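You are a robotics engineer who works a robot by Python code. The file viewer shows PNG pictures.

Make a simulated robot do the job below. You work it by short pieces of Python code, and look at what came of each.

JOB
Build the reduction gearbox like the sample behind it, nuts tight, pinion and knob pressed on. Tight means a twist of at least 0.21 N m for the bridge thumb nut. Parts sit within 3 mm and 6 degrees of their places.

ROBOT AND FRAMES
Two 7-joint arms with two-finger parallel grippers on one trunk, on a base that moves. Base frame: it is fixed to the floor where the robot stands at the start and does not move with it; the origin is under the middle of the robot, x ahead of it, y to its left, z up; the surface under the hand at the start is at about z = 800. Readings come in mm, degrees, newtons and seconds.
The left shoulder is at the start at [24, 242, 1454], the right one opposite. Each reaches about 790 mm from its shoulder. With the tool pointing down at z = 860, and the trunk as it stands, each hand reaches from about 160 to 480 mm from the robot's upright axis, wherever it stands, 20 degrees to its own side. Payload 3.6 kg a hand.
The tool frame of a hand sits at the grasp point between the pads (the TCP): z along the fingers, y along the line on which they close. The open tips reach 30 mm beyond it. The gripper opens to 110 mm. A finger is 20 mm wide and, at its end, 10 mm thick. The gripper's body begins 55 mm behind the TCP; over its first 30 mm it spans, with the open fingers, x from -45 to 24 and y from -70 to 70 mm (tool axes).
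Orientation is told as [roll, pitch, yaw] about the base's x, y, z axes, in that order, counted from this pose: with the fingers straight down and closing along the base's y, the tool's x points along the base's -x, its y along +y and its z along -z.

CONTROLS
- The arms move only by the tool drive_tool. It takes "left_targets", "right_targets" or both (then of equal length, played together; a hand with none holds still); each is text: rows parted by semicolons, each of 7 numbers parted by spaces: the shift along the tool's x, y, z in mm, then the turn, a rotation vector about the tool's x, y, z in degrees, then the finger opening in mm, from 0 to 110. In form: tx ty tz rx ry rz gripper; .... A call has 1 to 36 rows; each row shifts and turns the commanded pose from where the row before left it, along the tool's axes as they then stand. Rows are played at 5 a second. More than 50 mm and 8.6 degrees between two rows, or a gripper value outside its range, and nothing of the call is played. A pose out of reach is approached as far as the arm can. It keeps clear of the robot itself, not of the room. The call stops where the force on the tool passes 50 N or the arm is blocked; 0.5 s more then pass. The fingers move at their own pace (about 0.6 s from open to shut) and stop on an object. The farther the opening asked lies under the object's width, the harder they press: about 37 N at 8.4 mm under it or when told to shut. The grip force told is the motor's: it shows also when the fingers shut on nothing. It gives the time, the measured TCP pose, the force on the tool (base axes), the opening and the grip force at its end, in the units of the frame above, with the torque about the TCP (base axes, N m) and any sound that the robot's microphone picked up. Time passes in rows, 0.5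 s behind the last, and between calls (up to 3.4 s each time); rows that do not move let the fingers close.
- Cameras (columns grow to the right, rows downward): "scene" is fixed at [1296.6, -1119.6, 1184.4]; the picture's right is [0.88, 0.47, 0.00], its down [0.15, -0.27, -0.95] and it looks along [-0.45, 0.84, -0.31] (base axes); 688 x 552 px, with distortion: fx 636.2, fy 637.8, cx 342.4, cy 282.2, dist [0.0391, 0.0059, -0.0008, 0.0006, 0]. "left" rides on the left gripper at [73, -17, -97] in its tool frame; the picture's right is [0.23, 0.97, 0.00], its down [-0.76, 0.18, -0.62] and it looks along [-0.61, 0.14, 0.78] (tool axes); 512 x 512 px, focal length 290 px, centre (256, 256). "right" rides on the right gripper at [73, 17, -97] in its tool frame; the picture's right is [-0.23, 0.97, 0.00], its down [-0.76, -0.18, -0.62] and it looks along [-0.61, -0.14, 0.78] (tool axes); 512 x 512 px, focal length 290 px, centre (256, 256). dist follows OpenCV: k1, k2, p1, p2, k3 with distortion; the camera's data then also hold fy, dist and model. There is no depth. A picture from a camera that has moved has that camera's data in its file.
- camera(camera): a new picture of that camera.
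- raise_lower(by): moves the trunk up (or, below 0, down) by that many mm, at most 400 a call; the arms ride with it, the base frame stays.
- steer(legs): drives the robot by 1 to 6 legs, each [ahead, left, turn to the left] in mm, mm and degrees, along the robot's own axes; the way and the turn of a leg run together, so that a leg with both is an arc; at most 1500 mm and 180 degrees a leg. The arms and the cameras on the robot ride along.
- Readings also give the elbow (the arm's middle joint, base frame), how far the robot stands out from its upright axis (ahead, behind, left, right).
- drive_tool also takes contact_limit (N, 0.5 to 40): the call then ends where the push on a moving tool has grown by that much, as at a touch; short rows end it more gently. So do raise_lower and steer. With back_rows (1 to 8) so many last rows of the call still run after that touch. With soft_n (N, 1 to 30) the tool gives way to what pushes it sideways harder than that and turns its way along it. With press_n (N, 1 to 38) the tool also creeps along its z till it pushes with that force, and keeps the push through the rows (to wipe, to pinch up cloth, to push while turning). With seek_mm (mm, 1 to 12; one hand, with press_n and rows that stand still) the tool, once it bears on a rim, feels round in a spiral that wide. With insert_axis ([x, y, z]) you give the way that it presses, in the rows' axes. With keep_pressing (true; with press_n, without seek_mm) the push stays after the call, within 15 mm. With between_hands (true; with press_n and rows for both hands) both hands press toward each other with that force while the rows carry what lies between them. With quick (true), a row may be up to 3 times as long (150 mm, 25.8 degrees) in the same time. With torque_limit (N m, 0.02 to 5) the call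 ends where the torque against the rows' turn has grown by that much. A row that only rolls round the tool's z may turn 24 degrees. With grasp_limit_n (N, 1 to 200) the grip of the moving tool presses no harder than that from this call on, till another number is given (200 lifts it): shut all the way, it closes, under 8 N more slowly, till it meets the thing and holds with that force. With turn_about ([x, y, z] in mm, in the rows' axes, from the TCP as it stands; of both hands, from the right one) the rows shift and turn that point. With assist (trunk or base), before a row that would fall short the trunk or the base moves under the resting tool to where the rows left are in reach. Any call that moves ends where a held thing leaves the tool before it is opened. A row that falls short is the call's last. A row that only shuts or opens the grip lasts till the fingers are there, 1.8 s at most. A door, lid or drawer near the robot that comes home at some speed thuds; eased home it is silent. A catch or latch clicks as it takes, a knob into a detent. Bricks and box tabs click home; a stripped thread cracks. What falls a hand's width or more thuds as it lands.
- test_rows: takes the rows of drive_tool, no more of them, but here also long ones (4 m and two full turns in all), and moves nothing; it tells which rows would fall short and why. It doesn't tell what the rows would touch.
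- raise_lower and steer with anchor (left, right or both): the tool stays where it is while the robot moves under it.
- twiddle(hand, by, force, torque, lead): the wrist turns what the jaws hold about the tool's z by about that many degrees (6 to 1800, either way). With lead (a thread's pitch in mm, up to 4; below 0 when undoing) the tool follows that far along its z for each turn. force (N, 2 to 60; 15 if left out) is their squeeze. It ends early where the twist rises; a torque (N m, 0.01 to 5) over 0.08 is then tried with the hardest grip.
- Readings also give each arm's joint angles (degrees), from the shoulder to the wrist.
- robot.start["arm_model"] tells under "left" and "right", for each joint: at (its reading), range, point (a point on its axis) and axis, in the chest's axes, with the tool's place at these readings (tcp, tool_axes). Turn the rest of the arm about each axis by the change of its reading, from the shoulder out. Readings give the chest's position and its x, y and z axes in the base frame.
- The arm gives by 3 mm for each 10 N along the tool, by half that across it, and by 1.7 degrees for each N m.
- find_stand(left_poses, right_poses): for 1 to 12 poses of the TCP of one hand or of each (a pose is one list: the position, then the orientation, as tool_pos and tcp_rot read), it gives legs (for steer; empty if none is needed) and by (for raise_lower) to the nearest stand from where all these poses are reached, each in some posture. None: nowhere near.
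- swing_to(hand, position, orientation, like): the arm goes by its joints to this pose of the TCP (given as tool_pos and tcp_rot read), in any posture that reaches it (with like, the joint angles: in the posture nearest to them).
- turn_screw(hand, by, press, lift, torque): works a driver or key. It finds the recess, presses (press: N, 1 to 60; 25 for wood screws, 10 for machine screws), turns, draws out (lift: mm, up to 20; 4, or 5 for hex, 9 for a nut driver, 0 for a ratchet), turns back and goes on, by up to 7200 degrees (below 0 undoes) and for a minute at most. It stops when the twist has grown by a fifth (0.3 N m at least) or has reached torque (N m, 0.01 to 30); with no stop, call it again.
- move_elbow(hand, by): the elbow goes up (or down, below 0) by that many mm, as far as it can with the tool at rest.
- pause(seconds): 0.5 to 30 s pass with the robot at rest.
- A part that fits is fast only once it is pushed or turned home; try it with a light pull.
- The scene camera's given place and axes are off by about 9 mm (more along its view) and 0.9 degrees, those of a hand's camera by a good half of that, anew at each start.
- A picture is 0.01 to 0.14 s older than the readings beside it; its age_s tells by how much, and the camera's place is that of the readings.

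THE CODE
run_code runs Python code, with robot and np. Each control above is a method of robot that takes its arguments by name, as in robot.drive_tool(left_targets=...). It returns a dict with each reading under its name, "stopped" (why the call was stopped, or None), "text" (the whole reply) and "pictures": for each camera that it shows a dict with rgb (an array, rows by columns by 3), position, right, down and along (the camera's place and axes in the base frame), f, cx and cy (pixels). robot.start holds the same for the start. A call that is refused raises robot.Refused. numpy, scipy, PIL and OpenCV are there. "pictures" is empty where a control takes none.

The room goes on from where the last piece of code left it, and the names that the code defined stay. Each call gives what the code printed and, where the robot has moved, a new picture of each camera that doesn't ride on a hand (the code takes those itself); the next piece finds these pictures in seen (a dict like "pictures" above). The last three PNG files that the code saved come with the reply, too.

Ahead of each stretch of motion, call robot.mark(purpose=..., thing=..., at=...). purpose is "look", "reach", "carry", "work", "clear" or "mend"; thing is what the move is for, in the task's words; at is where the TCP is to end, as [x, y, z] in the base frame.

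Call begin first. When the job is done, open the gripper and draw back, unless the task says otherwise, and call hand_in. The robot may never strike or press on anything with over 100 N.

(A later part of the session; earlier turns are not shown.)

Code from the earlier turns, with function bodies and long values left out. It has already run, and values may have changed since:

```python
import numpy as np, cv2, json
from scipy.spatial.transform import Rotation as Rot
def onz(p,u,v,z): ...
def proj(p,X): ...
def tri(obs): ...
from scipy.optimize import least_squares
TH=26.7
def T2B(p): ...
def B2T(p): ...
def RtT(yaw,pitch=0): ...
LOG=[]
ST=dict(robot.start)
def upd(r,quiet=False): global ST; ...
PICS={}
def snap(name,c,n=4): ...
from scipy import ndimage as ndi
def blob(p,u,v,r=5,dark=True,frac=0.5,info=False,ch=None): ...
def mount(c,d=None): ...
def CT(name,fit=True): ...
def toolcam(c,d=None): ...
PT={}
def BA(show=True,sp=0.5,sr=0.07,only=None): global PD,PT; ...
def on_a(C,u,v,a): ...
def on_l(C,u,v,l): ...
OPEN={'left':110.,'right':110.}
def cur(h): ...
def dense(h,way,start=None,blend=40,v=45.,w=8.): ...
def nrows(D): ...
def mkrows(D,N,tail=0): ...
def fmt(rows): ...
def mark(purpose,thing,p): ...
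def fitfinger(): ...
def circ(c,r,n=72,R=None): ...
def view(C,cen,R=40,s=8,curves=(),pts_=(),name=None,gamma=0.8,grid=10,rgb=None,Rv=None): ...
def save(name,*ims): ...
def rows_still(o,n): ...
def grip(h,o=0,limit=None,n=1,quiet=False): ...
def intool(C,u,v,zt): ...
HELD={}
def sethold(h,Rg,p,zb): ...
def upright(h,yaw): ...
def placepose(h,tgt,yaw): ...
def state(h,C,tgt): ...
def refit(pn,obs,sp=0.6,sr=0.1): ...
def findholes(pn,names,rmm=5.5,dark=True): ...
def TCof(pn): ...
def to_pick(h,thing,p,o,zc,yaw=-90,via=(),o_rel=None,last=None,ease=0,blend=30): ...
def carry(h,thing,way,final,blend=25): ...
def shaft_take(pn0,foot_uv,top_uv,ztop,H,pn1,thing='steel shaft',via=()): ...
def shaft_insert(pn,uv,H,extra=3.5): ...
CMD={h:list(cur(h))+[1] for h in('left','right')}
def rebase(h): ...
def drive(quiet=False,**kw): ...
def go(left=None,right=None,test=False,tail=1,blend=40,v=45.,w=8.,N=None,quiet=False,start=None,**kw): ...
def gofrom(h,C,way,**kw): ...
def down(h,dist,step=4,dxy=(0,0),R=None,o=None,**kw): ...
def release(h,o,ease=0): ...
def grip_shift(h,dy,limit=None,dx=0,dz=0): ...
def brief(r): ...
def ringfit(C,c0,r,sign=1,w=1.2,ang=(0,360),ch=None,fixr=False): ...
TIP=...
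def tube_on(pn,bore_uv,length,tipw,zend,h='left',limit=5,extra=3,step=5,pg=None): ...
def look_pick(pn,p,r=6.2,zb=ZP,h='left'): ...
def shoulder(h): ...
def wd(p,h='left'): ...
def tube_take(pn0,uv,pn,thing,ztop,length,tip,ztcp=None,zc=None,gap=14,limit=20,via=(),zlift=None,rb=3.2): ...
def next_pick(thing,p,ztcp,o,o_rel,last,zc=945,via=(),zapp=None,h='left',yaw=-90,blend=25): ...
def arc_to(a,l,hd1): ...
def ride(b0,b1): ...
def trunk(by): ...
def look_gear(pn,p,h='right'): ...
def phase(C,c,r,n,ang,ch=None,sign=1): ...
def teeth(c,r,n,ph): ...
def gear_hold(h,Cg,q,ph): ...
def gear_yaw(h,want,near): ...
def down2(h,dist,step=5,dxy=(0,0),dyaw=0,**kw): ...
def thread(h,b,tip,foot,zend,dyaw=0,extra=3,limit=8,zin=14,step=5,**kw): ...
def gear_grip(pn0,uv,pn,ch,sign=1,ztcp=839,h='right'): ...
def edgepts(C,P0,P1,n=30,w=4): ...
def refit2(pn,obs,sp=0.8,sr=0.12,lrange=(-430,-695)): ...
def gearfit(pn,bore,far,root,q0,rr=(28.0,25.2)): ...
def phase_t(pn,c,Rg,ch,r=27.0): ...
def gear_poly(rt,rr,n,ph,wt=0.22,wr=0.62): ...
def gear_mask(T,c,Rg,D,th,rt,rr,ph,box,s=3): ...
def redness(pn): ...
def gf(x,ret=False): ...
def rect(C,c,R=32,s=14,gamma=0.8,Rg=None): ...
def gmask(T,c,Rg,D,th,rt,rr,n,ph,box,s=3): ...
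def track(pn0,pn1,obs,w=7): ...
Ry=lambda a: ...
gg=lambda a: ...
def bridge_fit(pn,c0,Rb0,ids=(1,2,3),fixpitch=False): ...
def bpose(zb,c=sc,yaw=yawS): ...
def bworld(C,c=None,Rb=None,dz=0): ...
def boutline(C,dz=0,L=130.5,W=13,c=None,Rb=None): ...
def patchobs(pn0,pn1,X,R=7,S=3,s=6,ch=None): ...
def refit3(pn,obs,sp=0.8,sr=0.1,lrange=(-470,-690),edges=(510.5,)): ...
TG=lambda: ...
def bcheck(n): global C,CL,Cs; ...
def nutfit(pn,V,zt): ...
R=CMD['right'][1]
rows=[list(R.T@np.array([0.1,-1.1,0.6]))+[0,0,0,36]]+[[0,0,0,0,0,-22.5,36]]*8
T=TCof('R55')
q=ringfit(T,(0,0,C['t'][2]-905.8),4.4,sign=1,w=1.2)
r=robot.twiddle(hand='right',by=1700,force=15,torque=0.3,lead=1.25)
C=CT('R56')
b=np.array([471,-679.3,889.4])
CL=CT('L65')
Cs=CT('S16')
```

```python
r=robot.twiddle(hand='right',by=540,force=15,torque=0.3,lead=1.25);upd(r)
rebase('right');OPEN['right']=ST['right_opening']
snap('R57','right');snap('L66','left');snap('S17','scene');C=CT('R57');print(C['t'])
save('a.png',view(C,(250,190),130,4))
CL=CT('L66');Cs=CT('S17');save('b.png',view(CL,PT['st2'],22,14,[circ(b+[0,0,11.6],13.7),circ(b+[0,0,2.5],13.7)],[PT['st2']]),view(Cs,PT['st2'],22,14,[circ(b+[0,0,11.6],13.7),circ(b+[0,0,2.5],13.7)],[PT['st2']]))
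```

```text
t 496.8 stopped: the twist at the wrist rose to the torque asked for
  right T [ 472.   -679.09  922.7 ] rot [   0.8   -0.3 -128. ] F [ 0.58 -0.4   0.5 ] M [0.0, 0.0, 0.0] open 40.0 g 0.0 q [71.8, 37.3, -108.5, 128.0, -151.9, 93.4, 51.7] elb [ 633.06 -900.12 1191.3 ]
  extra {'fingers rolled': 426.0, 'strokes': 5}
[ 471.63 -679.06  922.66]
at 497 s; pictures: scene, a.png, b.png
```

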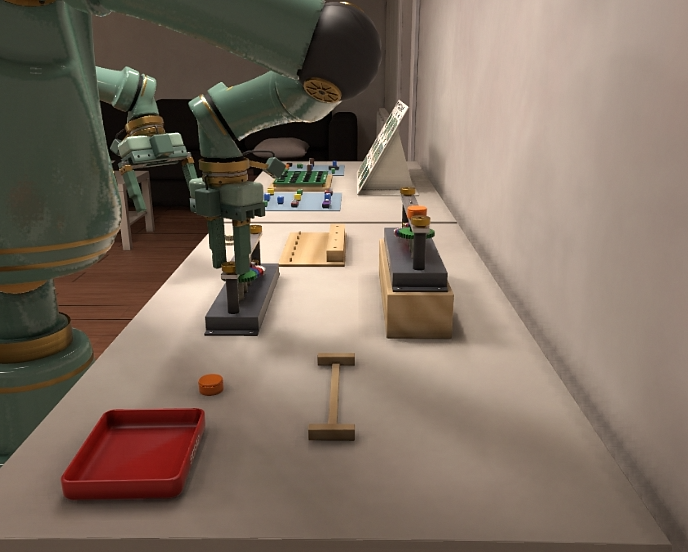

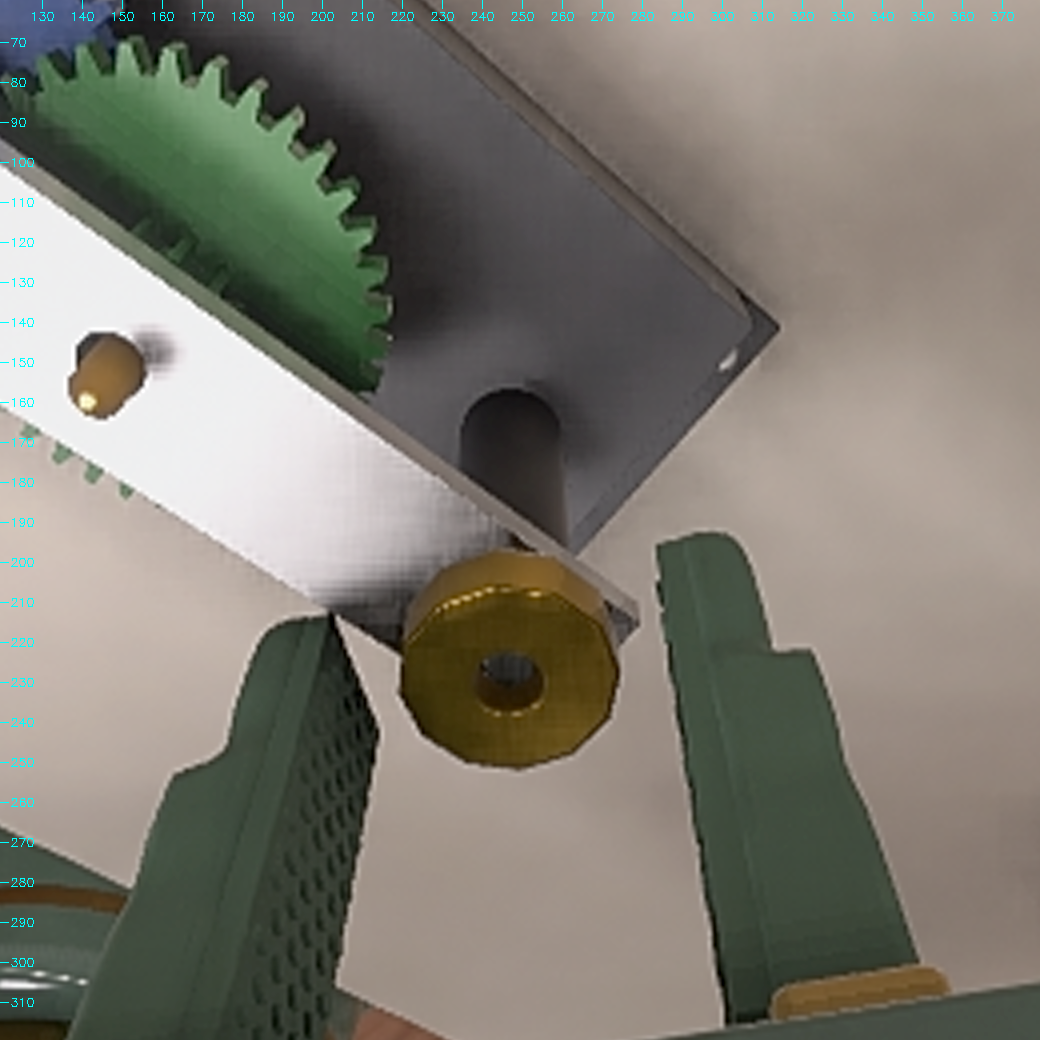

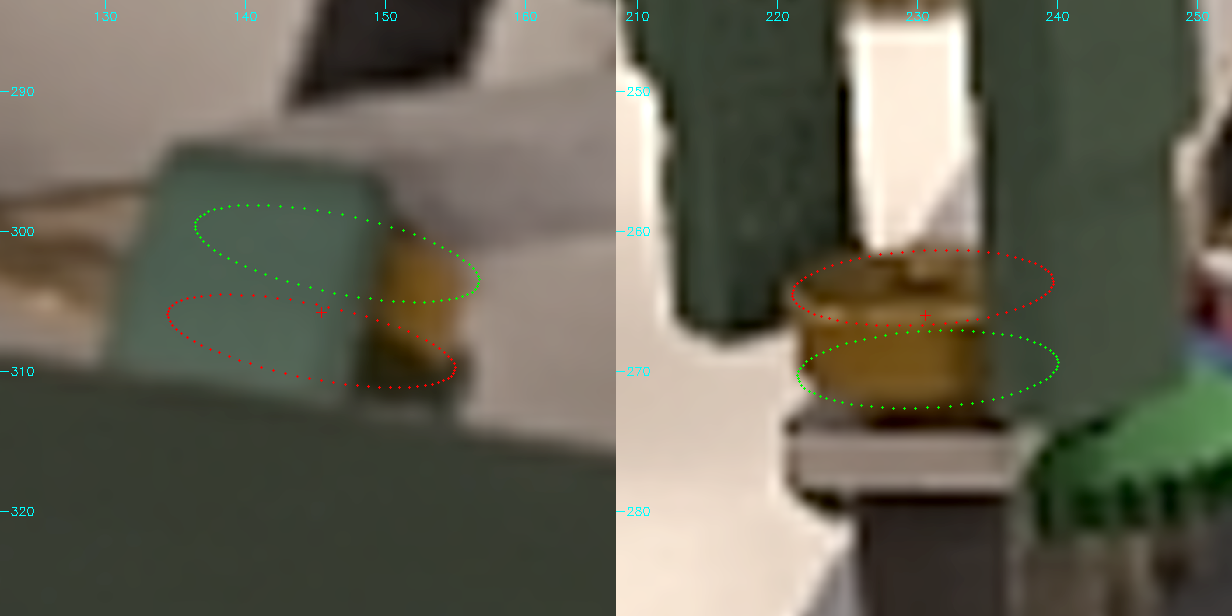

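```python
Cs=CT('S17');Ps=PICS['S17']
ut=blob(PICS['R57'],141.3,159.8,3,dark=False);ut2=blob(PICS['R56'],218,302,2.5,dark=False);ut3=blob(PICS['R52'],217.5,93,4,dark=False)
X,e=tri([(CT('R57'),*ut),(CT('R56'),*ut2),(CT('R52'),*ut3)]);print(X,e,onz(CT('R52'),*ut3,901.5),onz(CT('R57'),*ut,901.5))
ims=[]
for zt in(811,815,817):
    k=onz(Cs,210.2,379.4,zt);print(k)
    ims.append(view(Cs,(210,385),18,12,[circ(k,14.5),circ([k[0],k[1],800],14.5)]))
save('a.png',*ims)
save('b.png',*[view(CT(pn),np.array([478.2,-877,808.]),25,9) for pn in('R2','R4','L33')])
out=[]
for k_,p in PICS.items():
    if p['cam']=='scene': continue
    C_=CT(k_);Xs=np.array([751,-644,968.]);d=(Xs-C_['position'])@C_['along']
    if d>30:
        uv=proj(C_,Xs)
        if 10<uv[0]<500 and 10<uv[1]<305: out.append((k_,np.round(uv).tolist(),round(d)))
print(out)
```

```text
[ 471.16 -623.22  899.62] [0.42, 0.48, 0.18] [ 471.53 -623.13  901.5 ] [ 472.63 -623.27  901.5 ]
[ 476.76 -874.48  811.  ]
[ 478.7  -882.18  815.  ]
[ 479.67 -886.02  817.  ]
[('R3', [477.0, 203.0], 259)]
at 497 s; pictures: a.png, b.png
```

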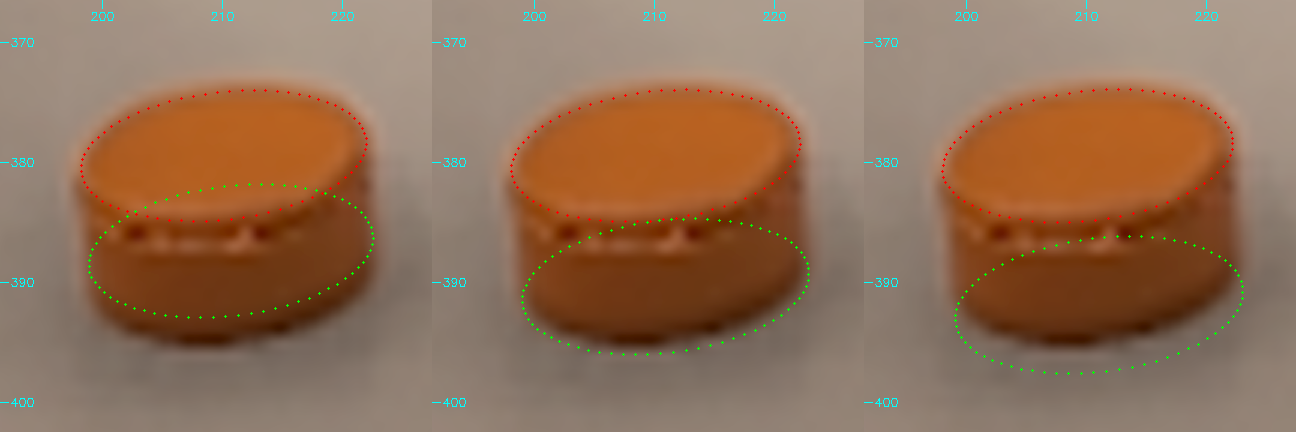

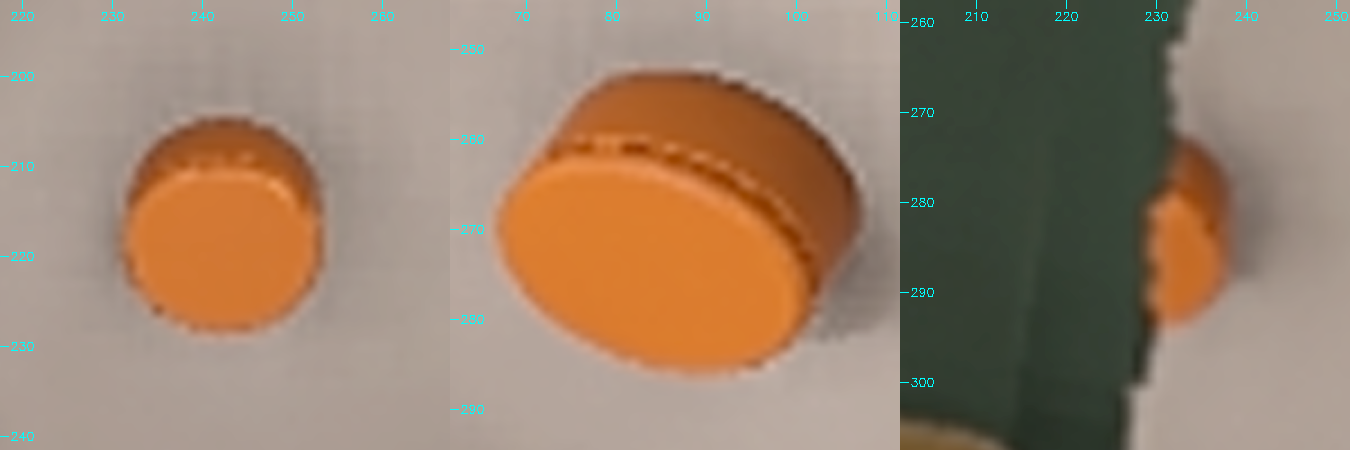

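```python
K,e=tri([(CT('R2'),242.3,219.3),(CT('R4'),84.3,273.6),(Cs,210.2,379.4)]);print(K,e)
for i,l in enumerate(LOG):
    ks=[k for k in l if 'sound' in k or 'sank' in k or 'went' in k]
    if ks or 'click' in str(l.get('text','')): print(i,l.get('t'),{k:l[k] for k in ks},l.get('stopped'),l.get('left_wrist_force'),l.get('right_wrist_force'),l.get('left_opening'),l.get('right_opening'))
t,R=CMD['right'][:2]
WR=[((t[0],t[1],952),-122,44),((505,-775,925),-105,46),((K[0],K[1],880),-90,46),((K[0],K[1],838),-90,46)]
print([wd(w[0],'right') for w in WR])
r=go(right=WR,test=True,blend=22)
```

```text
[ 477.71 -877.76  812.56] [0.33, 0.38, 0.18]
[300, 276, 268, 304]
11 right hand would fall short: row 9, 10 (row 9: joint 3, 5 at its end (1 is at the shoulder); short by 31.0 mm and 4.0 degrees; another posture of the arm reaches the last pose; with assist the robot looks for a place from which the rows are in reach)
at 497 s; pictures: scene
```

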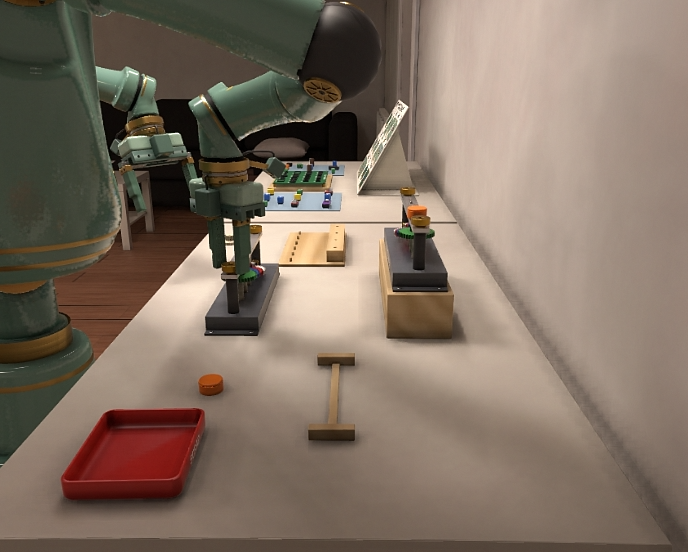

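```python
import io,contextlib
def tst(W,h='right',**kw):
    f=io.StringIO()
    with contextlib.redirect_stdout(f): r=go(**{h:W},test=True,**kw)
    return f.getvalue().strip()[:260]
for yaw in(-170,-150,-128,-90,-60,-30):
    for via in((505,-775,925),(550,-790,925)):
        ym=(-128+yaw)/2
        W=[((t[0],t[1],952),-128,44),(via,ym,46),((K[0]+(via[0]-505)/4,K[1],880),yaw,46),((K[0],K[1],838),yaw,46)]
        print(yaw,via,tst(W,blend=22))
print(robot.start['arm_model']['right'])
```

```text
-170 (505, -775, 925) 11 right hand would fall short: row 8, 9, 10 (row 8: joint 3, 5 at its end (1 is at the shoulder); short by 5.0 mm and 1.0 degrees; another posture of the arm reaches the last pose; with assist the robot looks for a place from which the rows are in reach)
-170 (550, -790, 925) 12 right hand would fall short: row 10, 11, 12 (row 10: joint 5 at its end (1 is at the shoulder); short by 15.0 mm and 3.0 degrees; another posture of the arm reaches the last pose; with assist the robot looks for a place from which the rows are in reach)
-150 (505, -775, 925) 9 right hand would fall short: row 7, 8 (row 7: joint 5 at its end (1 is at the shoulder); short by 33.0 mm and 4.0 degrees; another posture of the arm reaches the last pose; with assist the robot looks for a place from which the rows are in reach)
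-150 (550, -790, 925) 10 right hand would fall short: row 8, 9, 10 (row 8: joint 5 at its end (1 is at the shoulder); short by 8.0 mm and 1.0 degrees; another posture of the arm reaches the last pose; with assist the robot looks for a place from which the rows are in reach)
-128 (505, -775, 925) 9 right hand would fall short: row 7, 8 (row 7: joint 3, 5 at its end (1 is at the shoulder); short by 30.0 mm and 0.0 degrees; another posture of the arm reaches the last pose; with assist the robot looks for a place from which the rows are in reach)
-128 (550, -790, 925) 9 right hand would fall short: row 7, 8, 9 (row 7: joint 5 at its end (1 is at the shoulder); short by 7.0 mm and 0.0 degrees; another posture of the arm reaches the last pose; with assist the robot looks for a place from which the rows are in reach)
-90 (505, -775, 925) 11 right hand would fall short: row 8, 9, 10 (row 8: joint 3, 5 at its end (1 is at the shoulder); short by 4.0 mm and 1.0 degrees; another posture of the arm reaches the last pose; with assist the robot looks for a place from which the rows are in reach)
-90 (550, -790, 925) 11 right hand would fall short: row 9, 10, 11 (row 9: joint 5 at its end (1 is at the shoulder); short by 9.0 mm and 2.0 degrees; another posture of the arm reaches the last pose; with assist the robot looks for a place from which the rows are in reach)
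-60 (505, -775, 925) 14 right hand would fall short: row 11, 12, 13 (row 11: joint 3, 5 at its end (1 is at the shoulder); short by 16.0 mm and 5.0 degrees; another posture of the arm reaches the last pose; with assist the robot looks for a place from which the rows are in reach)
-60 (550, -790, 925) 14 right hand would fall short: row 12, 13, 14 (row 12: joint 5 at its end (1 is at the shoulder); short by 9.0 mm and 3.0 degrees; another posture of the arm reaches the last pose; with assist the robot looks for a place from which the rows are in reach)
-30 (505, -775, 925) 17 right hand would fall short: row 14, 16, 17 (row 14: joint 3, 5 at its end (1 is at the shoulder); short by 15.0 mm and 7.0 degrees; another posture of the arm reaches the last pose; with assist the robot looks for a place from which the rows are in reach)
-30 (550, -790, 925) 18 right hand would fall short: row 16, 17, 18 (row 16: joint 5 at its end (1 is at the shoulder); short by 7.0 mm and 3.0 degrees; another posture of the arm reaches the last pose; with assist the robot looks for a place from which the rows are in reach)
{'at': [67.2, 36.4, -99.46, 102.12, -139.3, 85.59, -133.62], 'range': [[-66.0, 170.0], [-23.0, 147.0], [-147.0, 147.0], [2.0, 144.0], [-164.0, 164.0], [-164.0, 164.0], [-172.0, 172.0]], 'point': [[19.5, -173.6, 0.3], [19.5, -241.6, 0.3], [88.9, -297.2, -28.9], [264.9, -403.6, -108.0], [317.5, -332.7, -147.2], [378.2, -156.3, -206.8], [378.8, -156.3, -261.8]], 'axis': [[0.0, -1.0, 0.0001], [-0.3872, -0.0001, -0.922], [0.7421, -0.5935, -0.3116], [0.4718, 0.1323, 0.8717], [0.3097, 0.9008, -0.3044], [-0.621, 0.5972, -0.5077], [0.0118, -0.0002, -0.9999]], 'slides': [False, False, False, False, False, False, False], 'tcp': [380.4, -156.3, -396.8], 'tool_axes': [[-0.9999, -0.0001, -0.0118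], [-0.0001, 1.0, -0.0002], [0.0118, -0.0002, -0.9999]]}
at 497 s; pictures: scene
```

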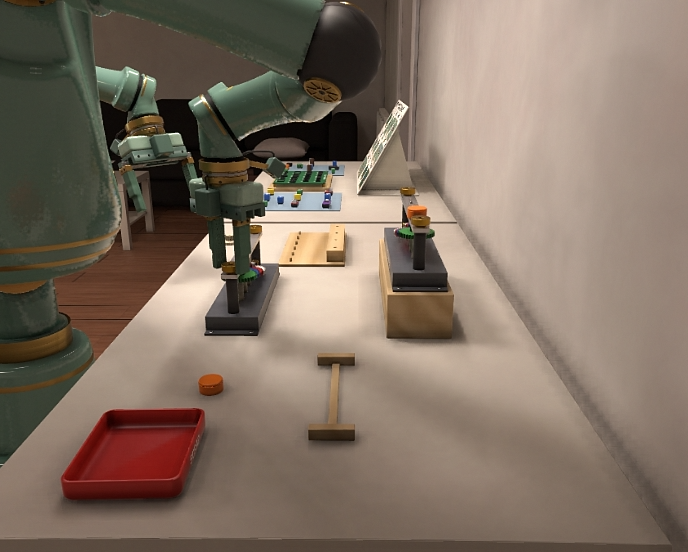

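```python
AM=robot.start['arm_model']['right'];q0=np.array(AM['at']);PTS=np.array(AM['point']);AX=np.array(AM['axis']);RNG=np.array(AM['range'])
def fk(q):
    R=np.eye(3);p=np.zeros(3);el=None
    for i in range(7):
        Ri=Rot.from_rotvec(AX[i]*np.radians(q[i]-q0[i])).as_matrix()
        if i==3: el=R@PTS[3]+p
        p=R@(PTS[i]-Ri@PTS[i])+p;R=R@Ri
    return R@np.array(AM['tcp'])+p,R@np.array(AM['tool_axes']).T,el
cp=B2T(np.array(ST['chest position']));CA=np.array([B2T(np.array(a)) for a in ST['chest axes']]).T
qn=np.array(ST['right_joint angles']);p_,R_,e_=fk(qn);print(cp+CA@p_,CA@R_,CMD['right'][:2])
def ik(p,R,qi,dc=np.zeros(3),j3=None):
    def f(q):
        a,b,e=fk(q);r=[cp+dc+CA@a-p,200*Rot.from_matrix(R.T@CA@b).as_rotvec(),0.002*(q-qi)]
        if j3 is not None: r.append([q[2]-j3])
        return np.concatenate(r)
    s=least_squares(f,qi);return s.x,np.abs(s.fun[:6]).max(),cp+dc+CA@fk(s.x)[2]
for dc in((0,0,0),(0,0,80),(0,0,150),(0,0,220),(-80,0,0),(0,100,0)):
    print(dc)
    for j3 in(-140,-120,-100,-80):
        q,e,el=ik(np.array([K[0],K[1],836]),RtT(-90),np.array([55,75,-102,120,-140,56,-20.]),np.array(dc,float),j3);print('  ',np.round(q),round(e,1),np.round(el))
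```

```text
[ 470.03 -679.09  922.71] [[ 0.62  0.79  0.01]
 [ 0.79 -0.62 -0.01]
 [-0.    0.01 -1.  ]] [array([ 471.63, -679.06,  922.66]), array([[ 0.62,  0.79,  0.01],
       [ 0.79, -0.62, -0.01],
       [-0.01,  0.01, -1.  ]])]
(0, 0, 0)
   [  71.   65. -140.  130. -172.   62.   22.] 0.0 [  603. -1051.  1221.]
   [  55.   70. -120.  130. -171.   67.   11.] 0.0 [  577. -1082.  1206.]
   [  37.   72. -100.  130. -171.   70.    3.] 0.0 [  555. -1101.  1193.]
   [  19.   72.  -80.  130. -172.   74.   -4.] 0.0 [  534. -1115.  1182.]
(0, 0, 80)
   [  62.   53. -140.  113. -175.   51.   35.] 0.0 [  607. -1003.  1252.]
   [  47.   60. -120.  113. -172.   56.   19.] 0.0 [  578. -1047.  1239.]
   [  31.   62. -100.  113. -172.   60.    7.] 0.0 [  550. -1074.  1226.]
   [  15.   62.  -80.  113. -173.   64.   -3.] 0.0 [  520. -1094.  1213.]
(0, 0, 150)
   [  54.   43. -140.   96. -175.   41.   45.] 0.0 [ 593. -966. 1276.]
   [  41.   50. -120.   96. -171.   46.   25.] 0.0 [  567. -1013.  1266.]
   [  27.   53. -100.   96. -170.   50.   10.] 0.0 [  537. -1046.  1254.]
   [  13.   53.  -80.   96. -171.   55.   -3.] 0.0 [  503. -1068.  1242.]
(0, 0, 220)
   [  45.   32. -140.   75. -172.   30.   54.] 0.0 [ 560. -932. 1298.]
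   [  35.   39. -120.   75. -167.   34.   29.] 0.0 [ 541. -976. 1291.]
   [  24.   42. -100.   75. -165.   38.   11.] 0.0 [  513. -1008.  1282.]
   [  12.   42.  -80.   75. -166.   43.   -5.] 0.0 [  480. -1031.  1272.]
(-80, 0, 0)
   [  81.   68. -140.  120. -151.   52.    7.] 0.0 [  525. -1059.  1247.]
   [  65.   72. -120.  120. -152.   58.   -3.] 0.0 [  504. -1083.  1228.]
   [  47.   74. -100.  120. -153.   63.   -9.] 0.0 [  486. -1098.  1214.]
   [  30.   74.  -80.  120. -154.   67.  -15.] 0.0 [  470. -1109.  1200.]
(0, 100, 0)
   [  66.   85. -140.  128. -174.   49.   11.] 0.0 [  537. -1039.  1259.]
   [  47.   87. -120.  128. -173.   49.    8.] 0.0 [  531. -1044.  1257.]
   [  28.   87. -100.  128. -172.   50.    6.] 0.0 [  526. -1047.  1256.]
   [   8.   87.  -80.  128. -172.   50.    5.] 0.0 [  522. -1050.  1254.]
at 497 s; pictures: none, as the robot has not moved
```

```python
for az in range(0,360,45):
    ax=np.array([-np.sin(np.radians(az)),np.cos(np.radians(az)),0]);Rl=Rot.from_rotvec(ax*np.radians(7)).as_matrix()
    o=[]
    for z in(836,880):
        q,e,el=ik(np.array([K[0],K[1],z]),Rl@RtT(-90),np.array([55,75,-102,120,-140,56,-20.]),j3=-110);o.append(np.round(q))
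    print('wrist leans toward',az,o)
for dc in((-40,0,0),(-60,0,0)):
    print(dc,[np.round(ik(np.array([K[0],K[1],z]),RtT(-90),np.array([55,75,-102,120,-140,56,-20.]),np.array(dc,float),-110)[0]) for z in(836,880)])
pl=lambda p,yaw:list(T2B(np.array(p,float)))+[0,0,yaw+TH]
print(robot.find_stand(right_poses=[pl((K[0],K[1],836),-90),pl((K[0],K[1],885),-90),pl((471,-623,950),-90)])['text'])
```

```text
wrist leans toward 0 [array([  49.,   72., -110.,  128., -157.,   63.,   -0.]), array([  54.,   78., -110.,  136., -155.,   68.,   -4.])]
wrist leans toward 45 [array([  49.,   69., -110.,  128., -161.,   72.,    0.]), array([  55.,   74., -110.,  136., -159.,   78.,   -3.])]
wrist leans toward 90 [array([  48.,   67., -110.,  129., -170.,   79.,    3.]), array([  53.,   72., -110.,  138., -168.,   85.,    0.])]
wrist leans toward 135 [array([  45.,   67., -110.,  131., -180.,   81.,    7.]), array([  50.,   72., -110.,  140., -178.,   87.,    4.])]
wrist leans toward 180 [array([  43.,   70., -110.,  132., -185.,   76.,   12.]), array([  47.,   75., -110.,  141., -184.,   81.,    7.])]
wrist leans toward 225 [array([  42.,   73., -110.,  132., -183.,   65.,   14.]), array([  46.,   79., -110.,  140., -181.,   70.,   10.])]
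wrist leans toward 270 [array([  44.,   75., -110.,  130., -173.,   57.,   11.]), array([  48.,   81., -110.,  139., -170.,   61.,    7.])]
wrist leans toward 315 [array([  47.,   75., -110.,  128., -162.,   56.,    4.]), array([  52.,   81., -110.,  137., -159.,   61.,   -0.])]
(-40, 0, 0) [array([  51.,   73., -110.,  126., -162.,   64.,    1.]), array([  57.,   78., -110.,  134., -159.,   69.,   -3.])]
(-60, 0, 0) [array([  54.,   73., -110.,  123., -157.,   62.,   -3.]), array([  59.,   79., -110.,  131., -155.,   68.,   -7.])]
legs: []
by: 0.0
at 497 s; pictures: scene
```

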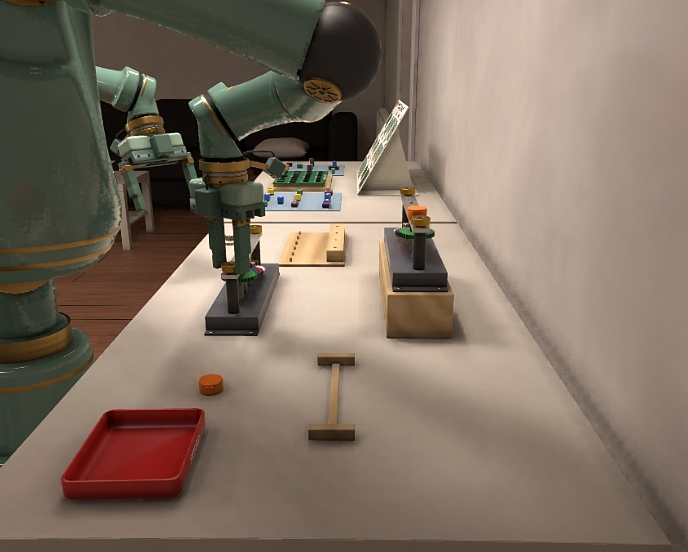

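```python
RK=RtT(-165)@Ry(-7);zk=812.8
def tcp_for(p,R,zt): return np.array(p,float)-R@np.array([0,0,zt])
kc=np.array([K[0],K[1],807.]);pK=tcp_for(kc,RK,27.5);print(pK)   # knob's middle 27.5 mm along the fingers
W=[((t[0],t[1],952),RtT(-133),44),((520,-780,925),RtT(-150)@Ry(-4),46),(pK+[0,0,48],RK,46),(pK+[0,0,3.5],RK,46)]
print(tst(W,blend=22))
pP=tcp_for((471.3,-623.2,915),RK,27.5)
W2=W[:3]+[(pK,RK,46),(pK+[0,0,45],RK,0),((520,-780,940),RK,0),((pP[0]+5,-690,972),RK,0),((pP[0],pP[1],975),RK,0),(pP,RK,0),(pP-[0,0,22],RK,0)]
print(tst(W2,blend=22))
```

```text
[ 480.94 -876.9   834.3 ]
11 every row is in reach
19 every row is in reach
at 497 s; pictures: scene
```

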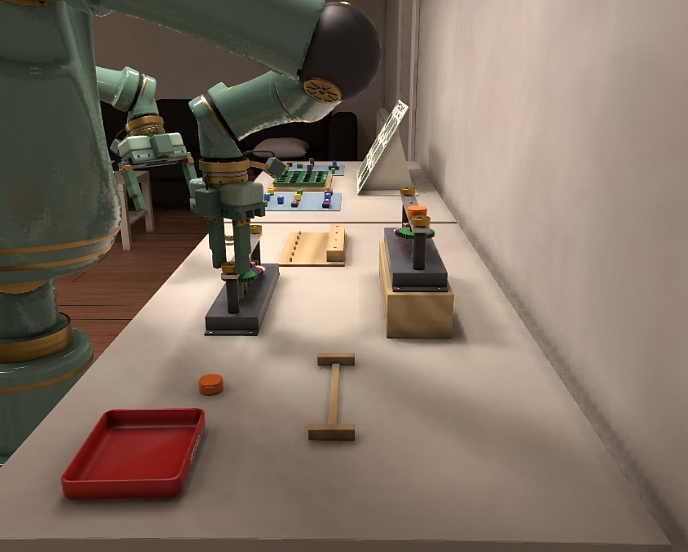

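```python
for z in(815,822): print(onz(Cs,203,409,z),onz(Cs,106,409,z))
cl=min(-onz(Cs,203,409,z)[1] for z in(815,822))-(-K[1]+23+13);print('clearance',cl);assert cl>8
mark('reach','knob',pK)
r=go(right=W,blend=22,tail=2)
snap('R58','right');snap('L67','left');snap('S18','scene');C=CT('R58');print(C['t'])
k=np.array([K[0],K[1],813.5])
save('a.png',view(C,k,50,9,[circ(k,15),circ([k[0],k[1],800],15)]))
CL=CT('L67');save('b.png',view(CL,np.array([470,-550,880.]),115,6,Rv=60))
```

```text
[ 486.05 -953.41  815.  ] [ 377.16 -954.12  815.  ]
[ 489.31 -965.51  822.  ] [ 382.5  -966.21  822.  ]
clearance 39.640900349305184
rows 11 t 499.5 stopped: 
  right T [ 479.67 -877.94  838.3 ] rot [   0.    -7.2 -164.9] F [-0.36  0.18 -0.9 ] M [0.0, -0.01, -0.02] open 45.9 g 0.3 q [50.1, 71.3, -110.2, 127.5, -156.3, 65.8, 73.8] elb [  572.87 -1089.24  1206.5 ]
[ 479.25 -877.59  838.08]
at 500 s; pictures: scene, a.png, b.png
```

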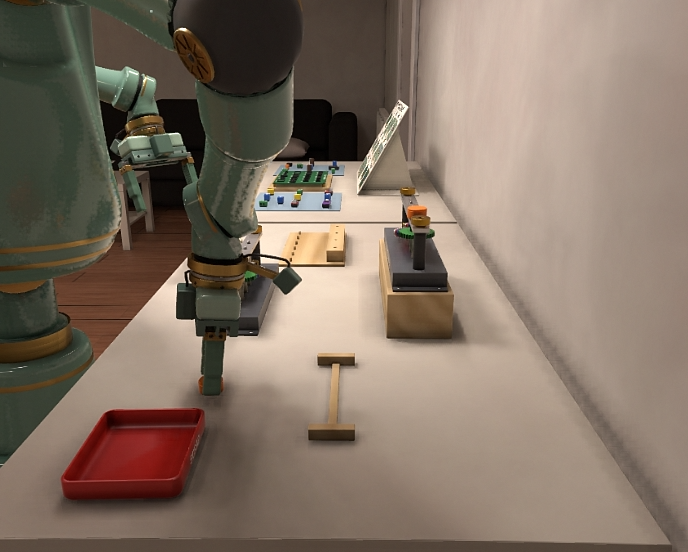

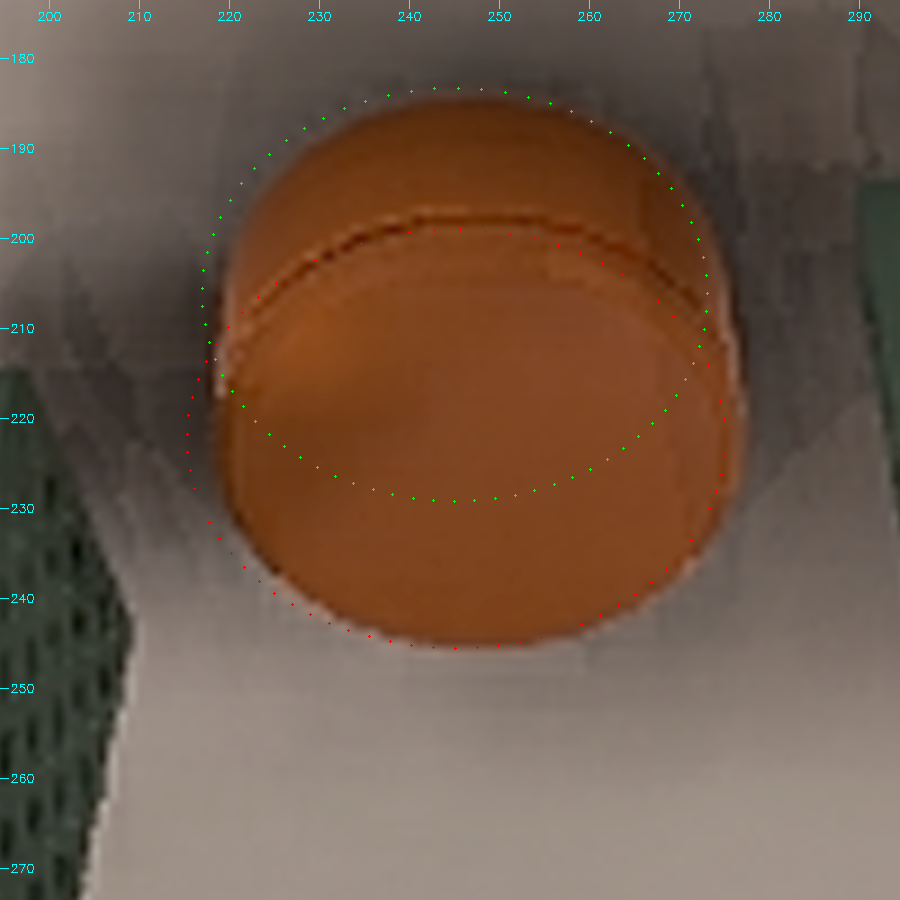

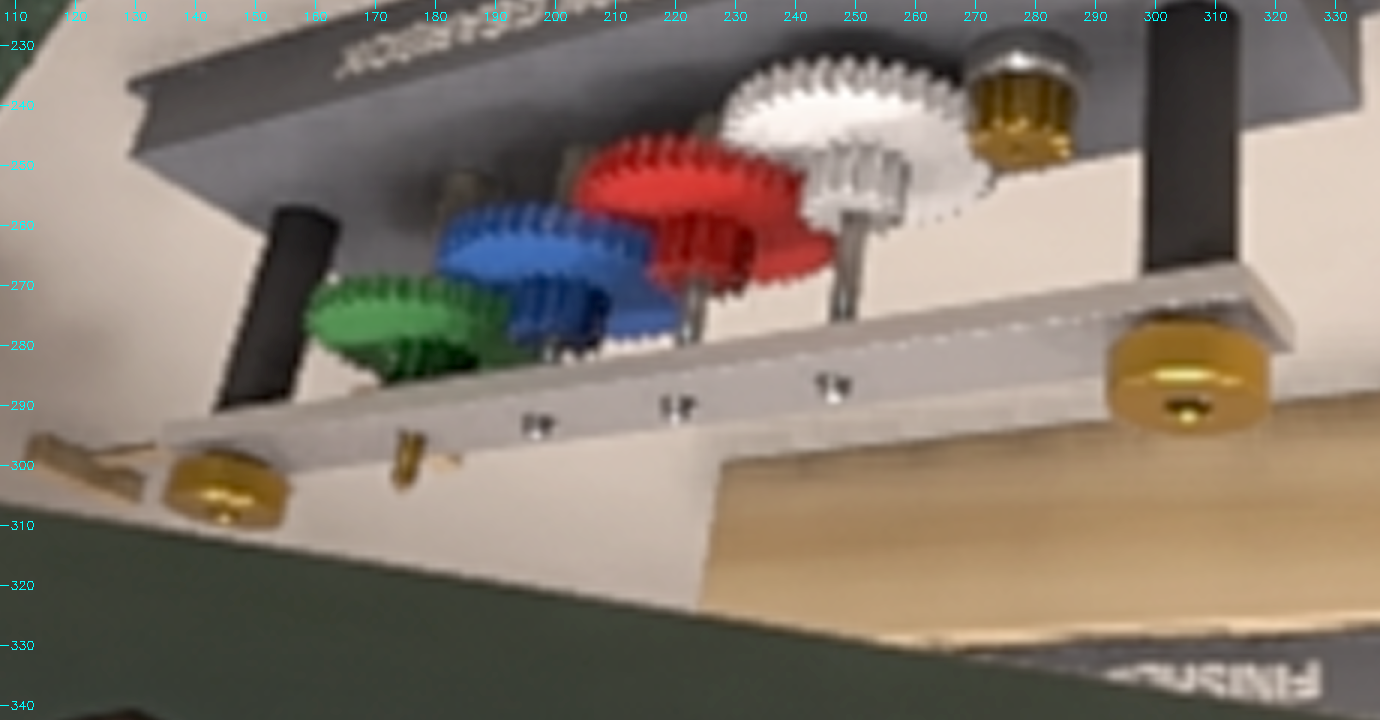

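```python
def knobfit(C,c,H=14.,r=14.8,az=15,free=True,lim=(85,85),ch=(1,0,-1)):
    g=C['rgb'].astype(np.float32)@np.array(ch,np.float32);g=g/(C['rgb'].astype(np.float32).sum(2)+30);c=np.array(c,float)
    for it in range(3):
        E=[]
        for top,a0,L in((0,az,lim[0]),(1,az+180,lim[1])):
            for a in np.radians(np.linspace(a0-L,a0+L,24)):
                d=np.array([np.cos(a),np.sin(a),0]);rs=np.linspace(r-2.5,r+2.5,51);uv=proj(C,c+[0,0,top*H]+rs[:,None]*d).astype(np.float32)
                s_=cv2.remap(g,uv[None,:,0],uv[None,:,1],cv2.INTER_CUBIC)[0];gr=-np.gradient(ndi.gaussian_filter1d(s_,2,mode='nearest'));i=gr.argmax()
                ww=np.clip(gr-0.5*gr[i],0,None);E.append((top,(uv*ww[:,None]).sum(0)/ww.sum()))
        def f(x): return np.array([np.linalg.norm(onz(C,*uv,c[2]+top*(x[3] if free else H))[:2]-x[:2])-x[2] for top,uv in E]+[0.01*(x[3]-H)])
        s=least_squares(f,[c[0],c[1],r,H],loss='soft_l1',f_scale=0.1);c[:2]=s.x[:2];r=s.x[2];H=s.x[3] if free else H
    print('knob',c,'r',round(r,2),'H',round(H,2),'rms',np.sqrt(np.mean(s.fun**2)).round(2));return c,r,H
kb,kr,kH=knobfit(C,(477.9,-879,800))
im0=view(C,kb,50,7,[circ(kb+[0,0,kH],kr),circ(kb,kr)])
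pK=tcp_for(kb+[0,0,7],C['R'],27.5);d=C['R'].T@(pK-C['t']);print(d)
r=drive(right_targets=fmt([list(d/2)+[0,0,0,44],list(d/2)+[0,0,0,40],[0]*6+[38],[0]*7,[0]*7]))
snap('R59g','right');Cg=CT('R59g');print(Cg['t'])
kb2,kr2,kH2=knobfit(Cg,kb,kH,kr,free=False,lim=(50,50))
save('a.png',im0,view(Cg,kb2,50,7,[circ(kb2+[0,0,kH],kr2),circ(kb2,kr2)]))
print(Cg['R'].T@(kb2-Cg['t']),Cg['R'].T@np.array([0,0,-1.]))
```

```text
knob [ 477.31 -878.97  800.  ] r 14.78 H 13.25 rms 0.18
[1.69 0.84 3.62]
t 501.1 stopped: 
  right T [ 481.73 -878.53  835.2 ] rot [   0.1   -7.  -165. ] F [-0.18  0.09  0.1 ] M [-0.02, 0.01, -0.05] open 28.5 g 37.1 q [49.7, 71.0, -110.1, 126.8, -156.8, 65.4, 74.2] elb [  573.95 -1085.31  1205.9 ]
[ 481.56 -878.12  835.32]
knob [ 477.52 -879.3   800.  ] r 14.88 H 13.25 rms 0.13
[ 0.14  0.05 35.57] [ 0.12 -0.    0.99]
at 501 s; pictures: scene, a.png
```

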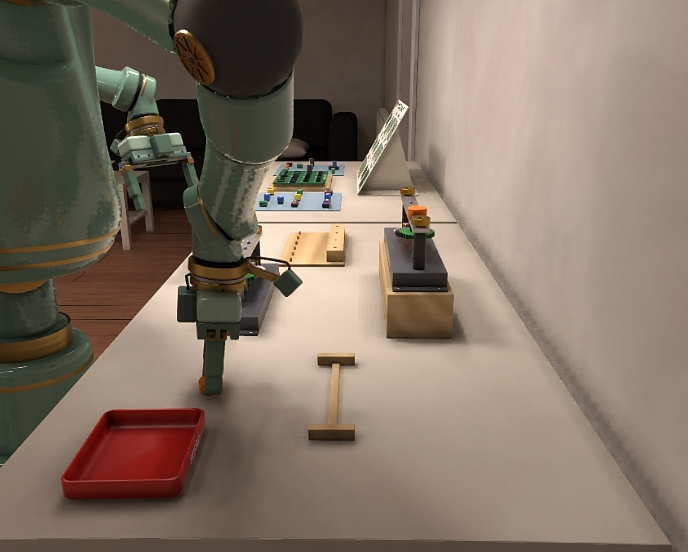

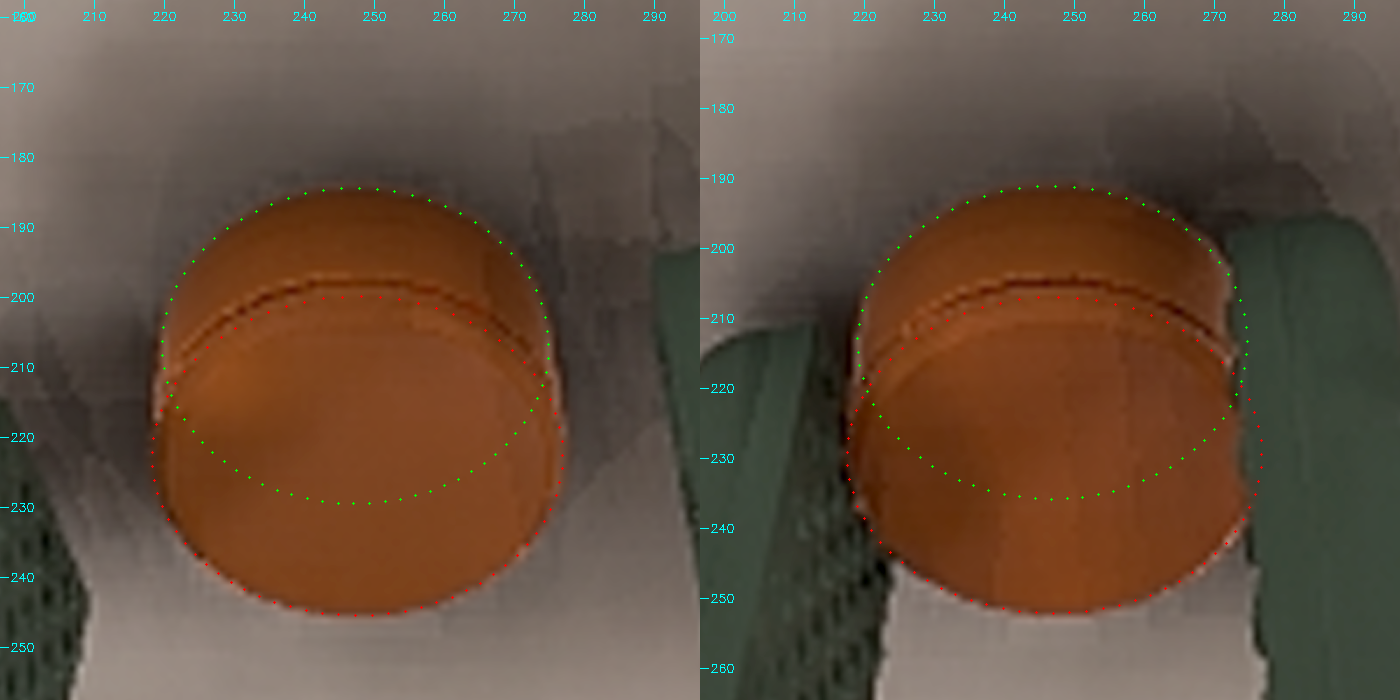

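```python
HELD['right']=dict(d=Cg['R'].T@np.array([0,0,-1.]),b=Cg['R'].T@(kb2-Cg['t']))
TIP[4]=np.array([471.3,-623.2,901.0])
RK=CMD['right'][1].copy();pP=TIP[4]+[0,0,6]-Cg['R']@HELD['right']['b'];print(pP)
t=CMD['right'][0]
W=[(t+[0,0,45],RK,0),((520,-780,940),RK,0),((pP[0]+8,-695,975),RK,0),((pP[0],pP[1],980),RK,0),(pP,RK,0)]
print(tst(W,blend=22))
mark('carry','knob',pP)
r=go(right=W,blend=22,tail=2,v=40)
snap('R60','right');snap('L68','left');snap('S19','scene');C=CT('R60');b=state('right',C,TIP[4])
save('a.png',view(C,(250,180),165,3,[circ([471,-679.3,901.3],4.4),circ([471,-679.3,901.3],13.5),circ([470.95,-587.06,889.4],3.85),circ([470.77,-551.06,889.4],3.85)],[PT['bc3'],PT['bc4'],TIP[3],TIP[2]]))
CL=CT('L68');Cs=CT('S19');save('b.png',view(CL,TIP[4],22,14,[circ(b+[0,0,13.5],14.8),circ(b,14.8)],[TIP[4]]),view(Cs,TIP[4],22,14,[circ(b+[0,0,13.5],14.8),circ(b,14.8)],[TIP[4]]))
```

```text
[ 475.34 -622.02  942.32]
11 every row is in reach
rows 12 t 504.0 stopped: 
  right T [ 472.9  -619.43  941.2 ] rot [   0.    -6.8 -164.9] F [ 0.49 -0.14 -0.9 ] M [0.03, -0.01, 0.01] open 28.5 g 37.2 q [69.6, 30.7, -97.1, 116.9, -140.3, 96.8, 78.0] elb [ 629.84 -863.8  1180.8 ]
bottom [ 468.98 -621.1   906.15] err [-2.32, 2.1] tilt [0.17, 0.1]
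at 504 s; pictures: scene, a.png, b.png
```

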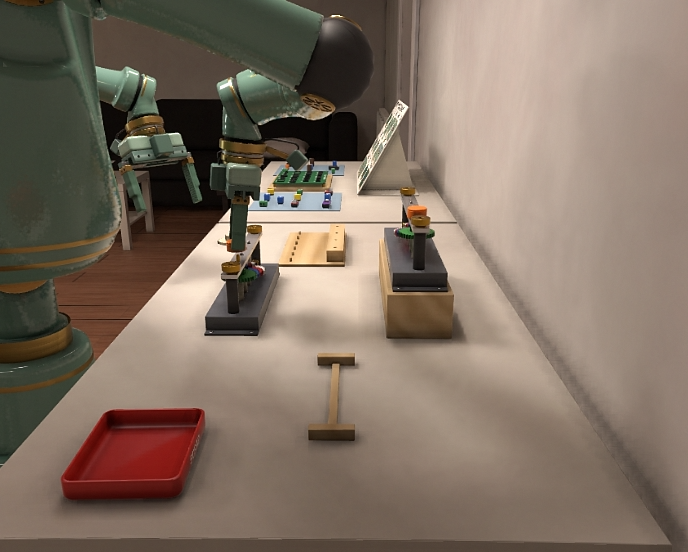

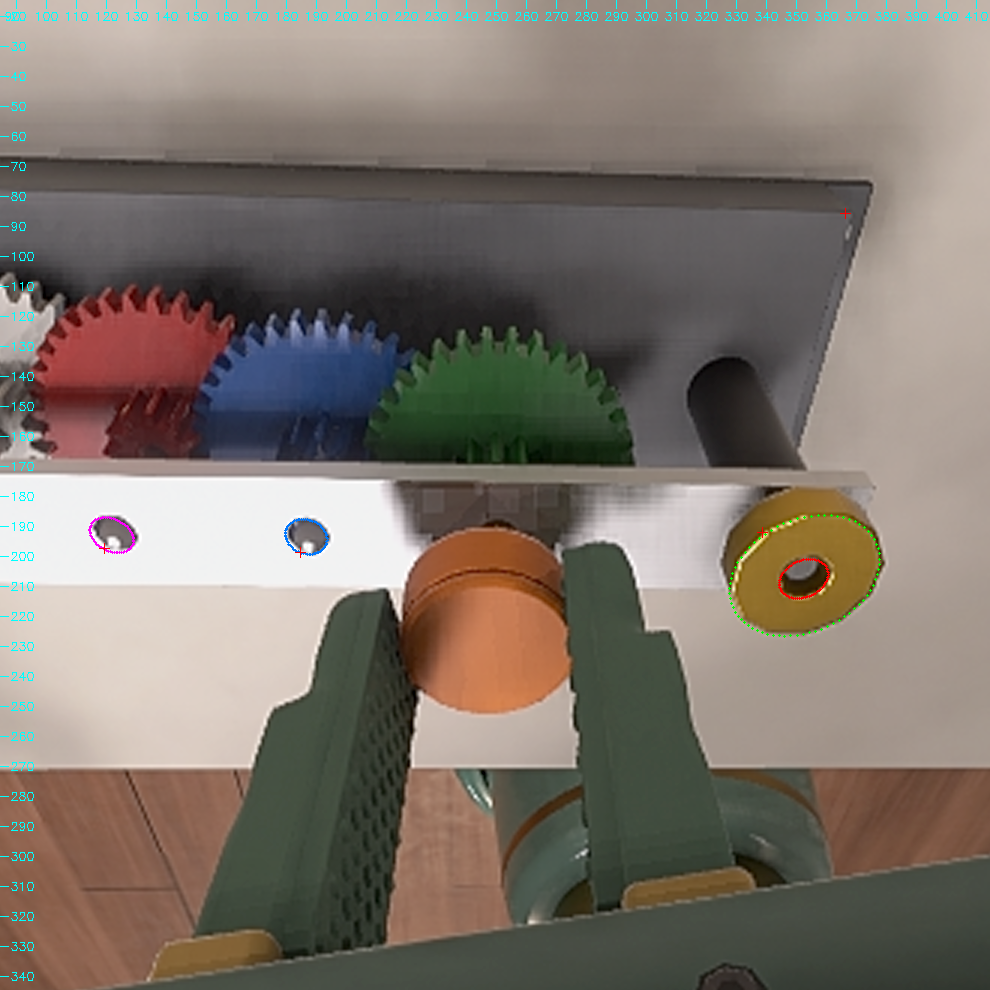

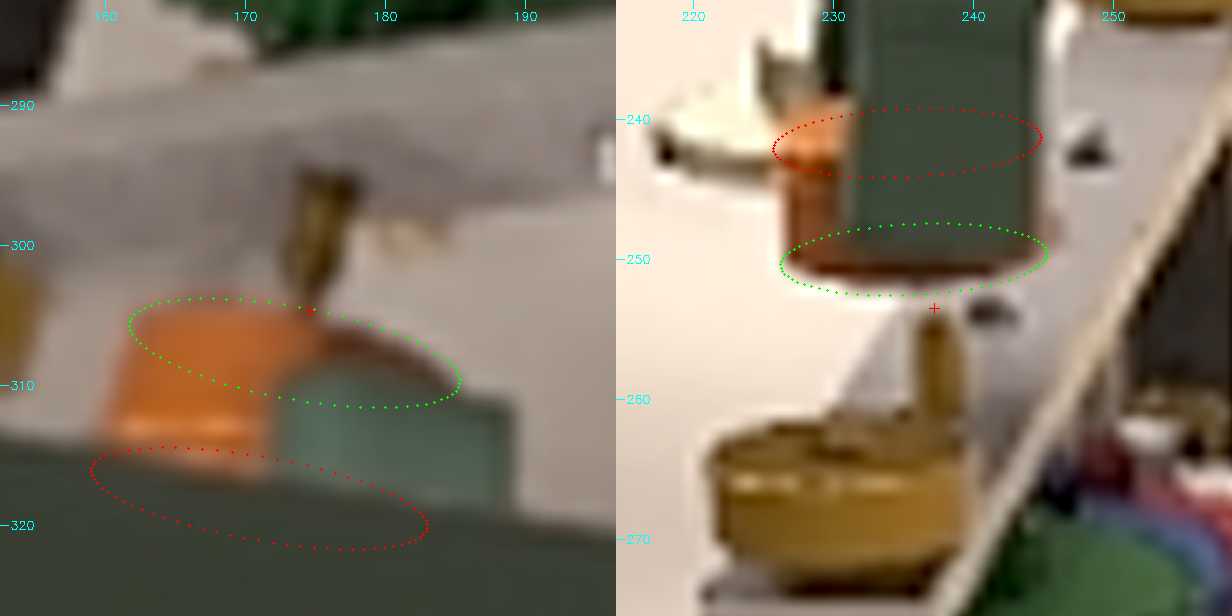

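```python
C=CT('R60',False)
hs=[ringfit(C,p,r_,sign=1,w=0.9) for p,r_ in(((470.77,-551.06,889.4),3.85),((470.95,-587.06,889.4),3.85),((471,-679.3,901.3),4.4))];print(hs)
obsK=[(np.array(p),tuple(proj(C,h_[0]))) for p,h_ in zip(((470.77,-551.06,889.4),(470.95,-587.06,889.4),(471,-679.3,901.3)),hs)]
C=refit('R60',obsK,0.8,0.1);b=state('right',C,TIP[4])
Cv=dict(C);kk=knobfit(C,b,kH,kr,free=False,lim=(50,50))
for pn in('R52','R56','R57'):
    C_=CT(pn);print(pn,C_['t'])
def shaftview(pn,R=14):
    C_=CT(pn);return view(C_,np.array([471.2,-623.1,894.]),R,18,[circ([471.14,-623.06,889.4],3.85),circ([471.5,-623.2,897.8],3)],[TIP[4]])
save('a.png',*[shaftview(pn) for pn in('R52','R56','R57')])
save('b.png',view(C,(248,192),20,14,[circ([471.14,-623.06,889.4],3.85)]),view(C,(187,193),20,14,[circ([470.95,-587.06,889.4],3.85)]))
```

```text
[(array([ 471.35, -551.92,  889.4 ]), 3.77, 0.1, 48), (array([ 471.27, -587.52,  889.4 ]), 3.79, 0.12, 48), (array([ 471.59, -679.38,  901.3 ]), 4.57, 0.18, 47)]
R60 pose corr [-0.03, 0.4, 0.68, 0.01, -0.0, -0.02] res px [-0.2, 0.2, 0.2, -0.2, -0.0, 0.1]
bottom [ 468.95 -620.69  906.83] err [-2.35, 2.51] tilt [0.18, 0.11]
knob [ 468.9  -620.84  906.83] r 14.95 H 13.25 rms 0.4
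R52 [ 469.64 -682.12  938.02]
R56 [ 470.84 -679.86  922.03]
R57 [ 471.63 -679.06  922.66]
at 504 s; pictures: a.png, b.png
```

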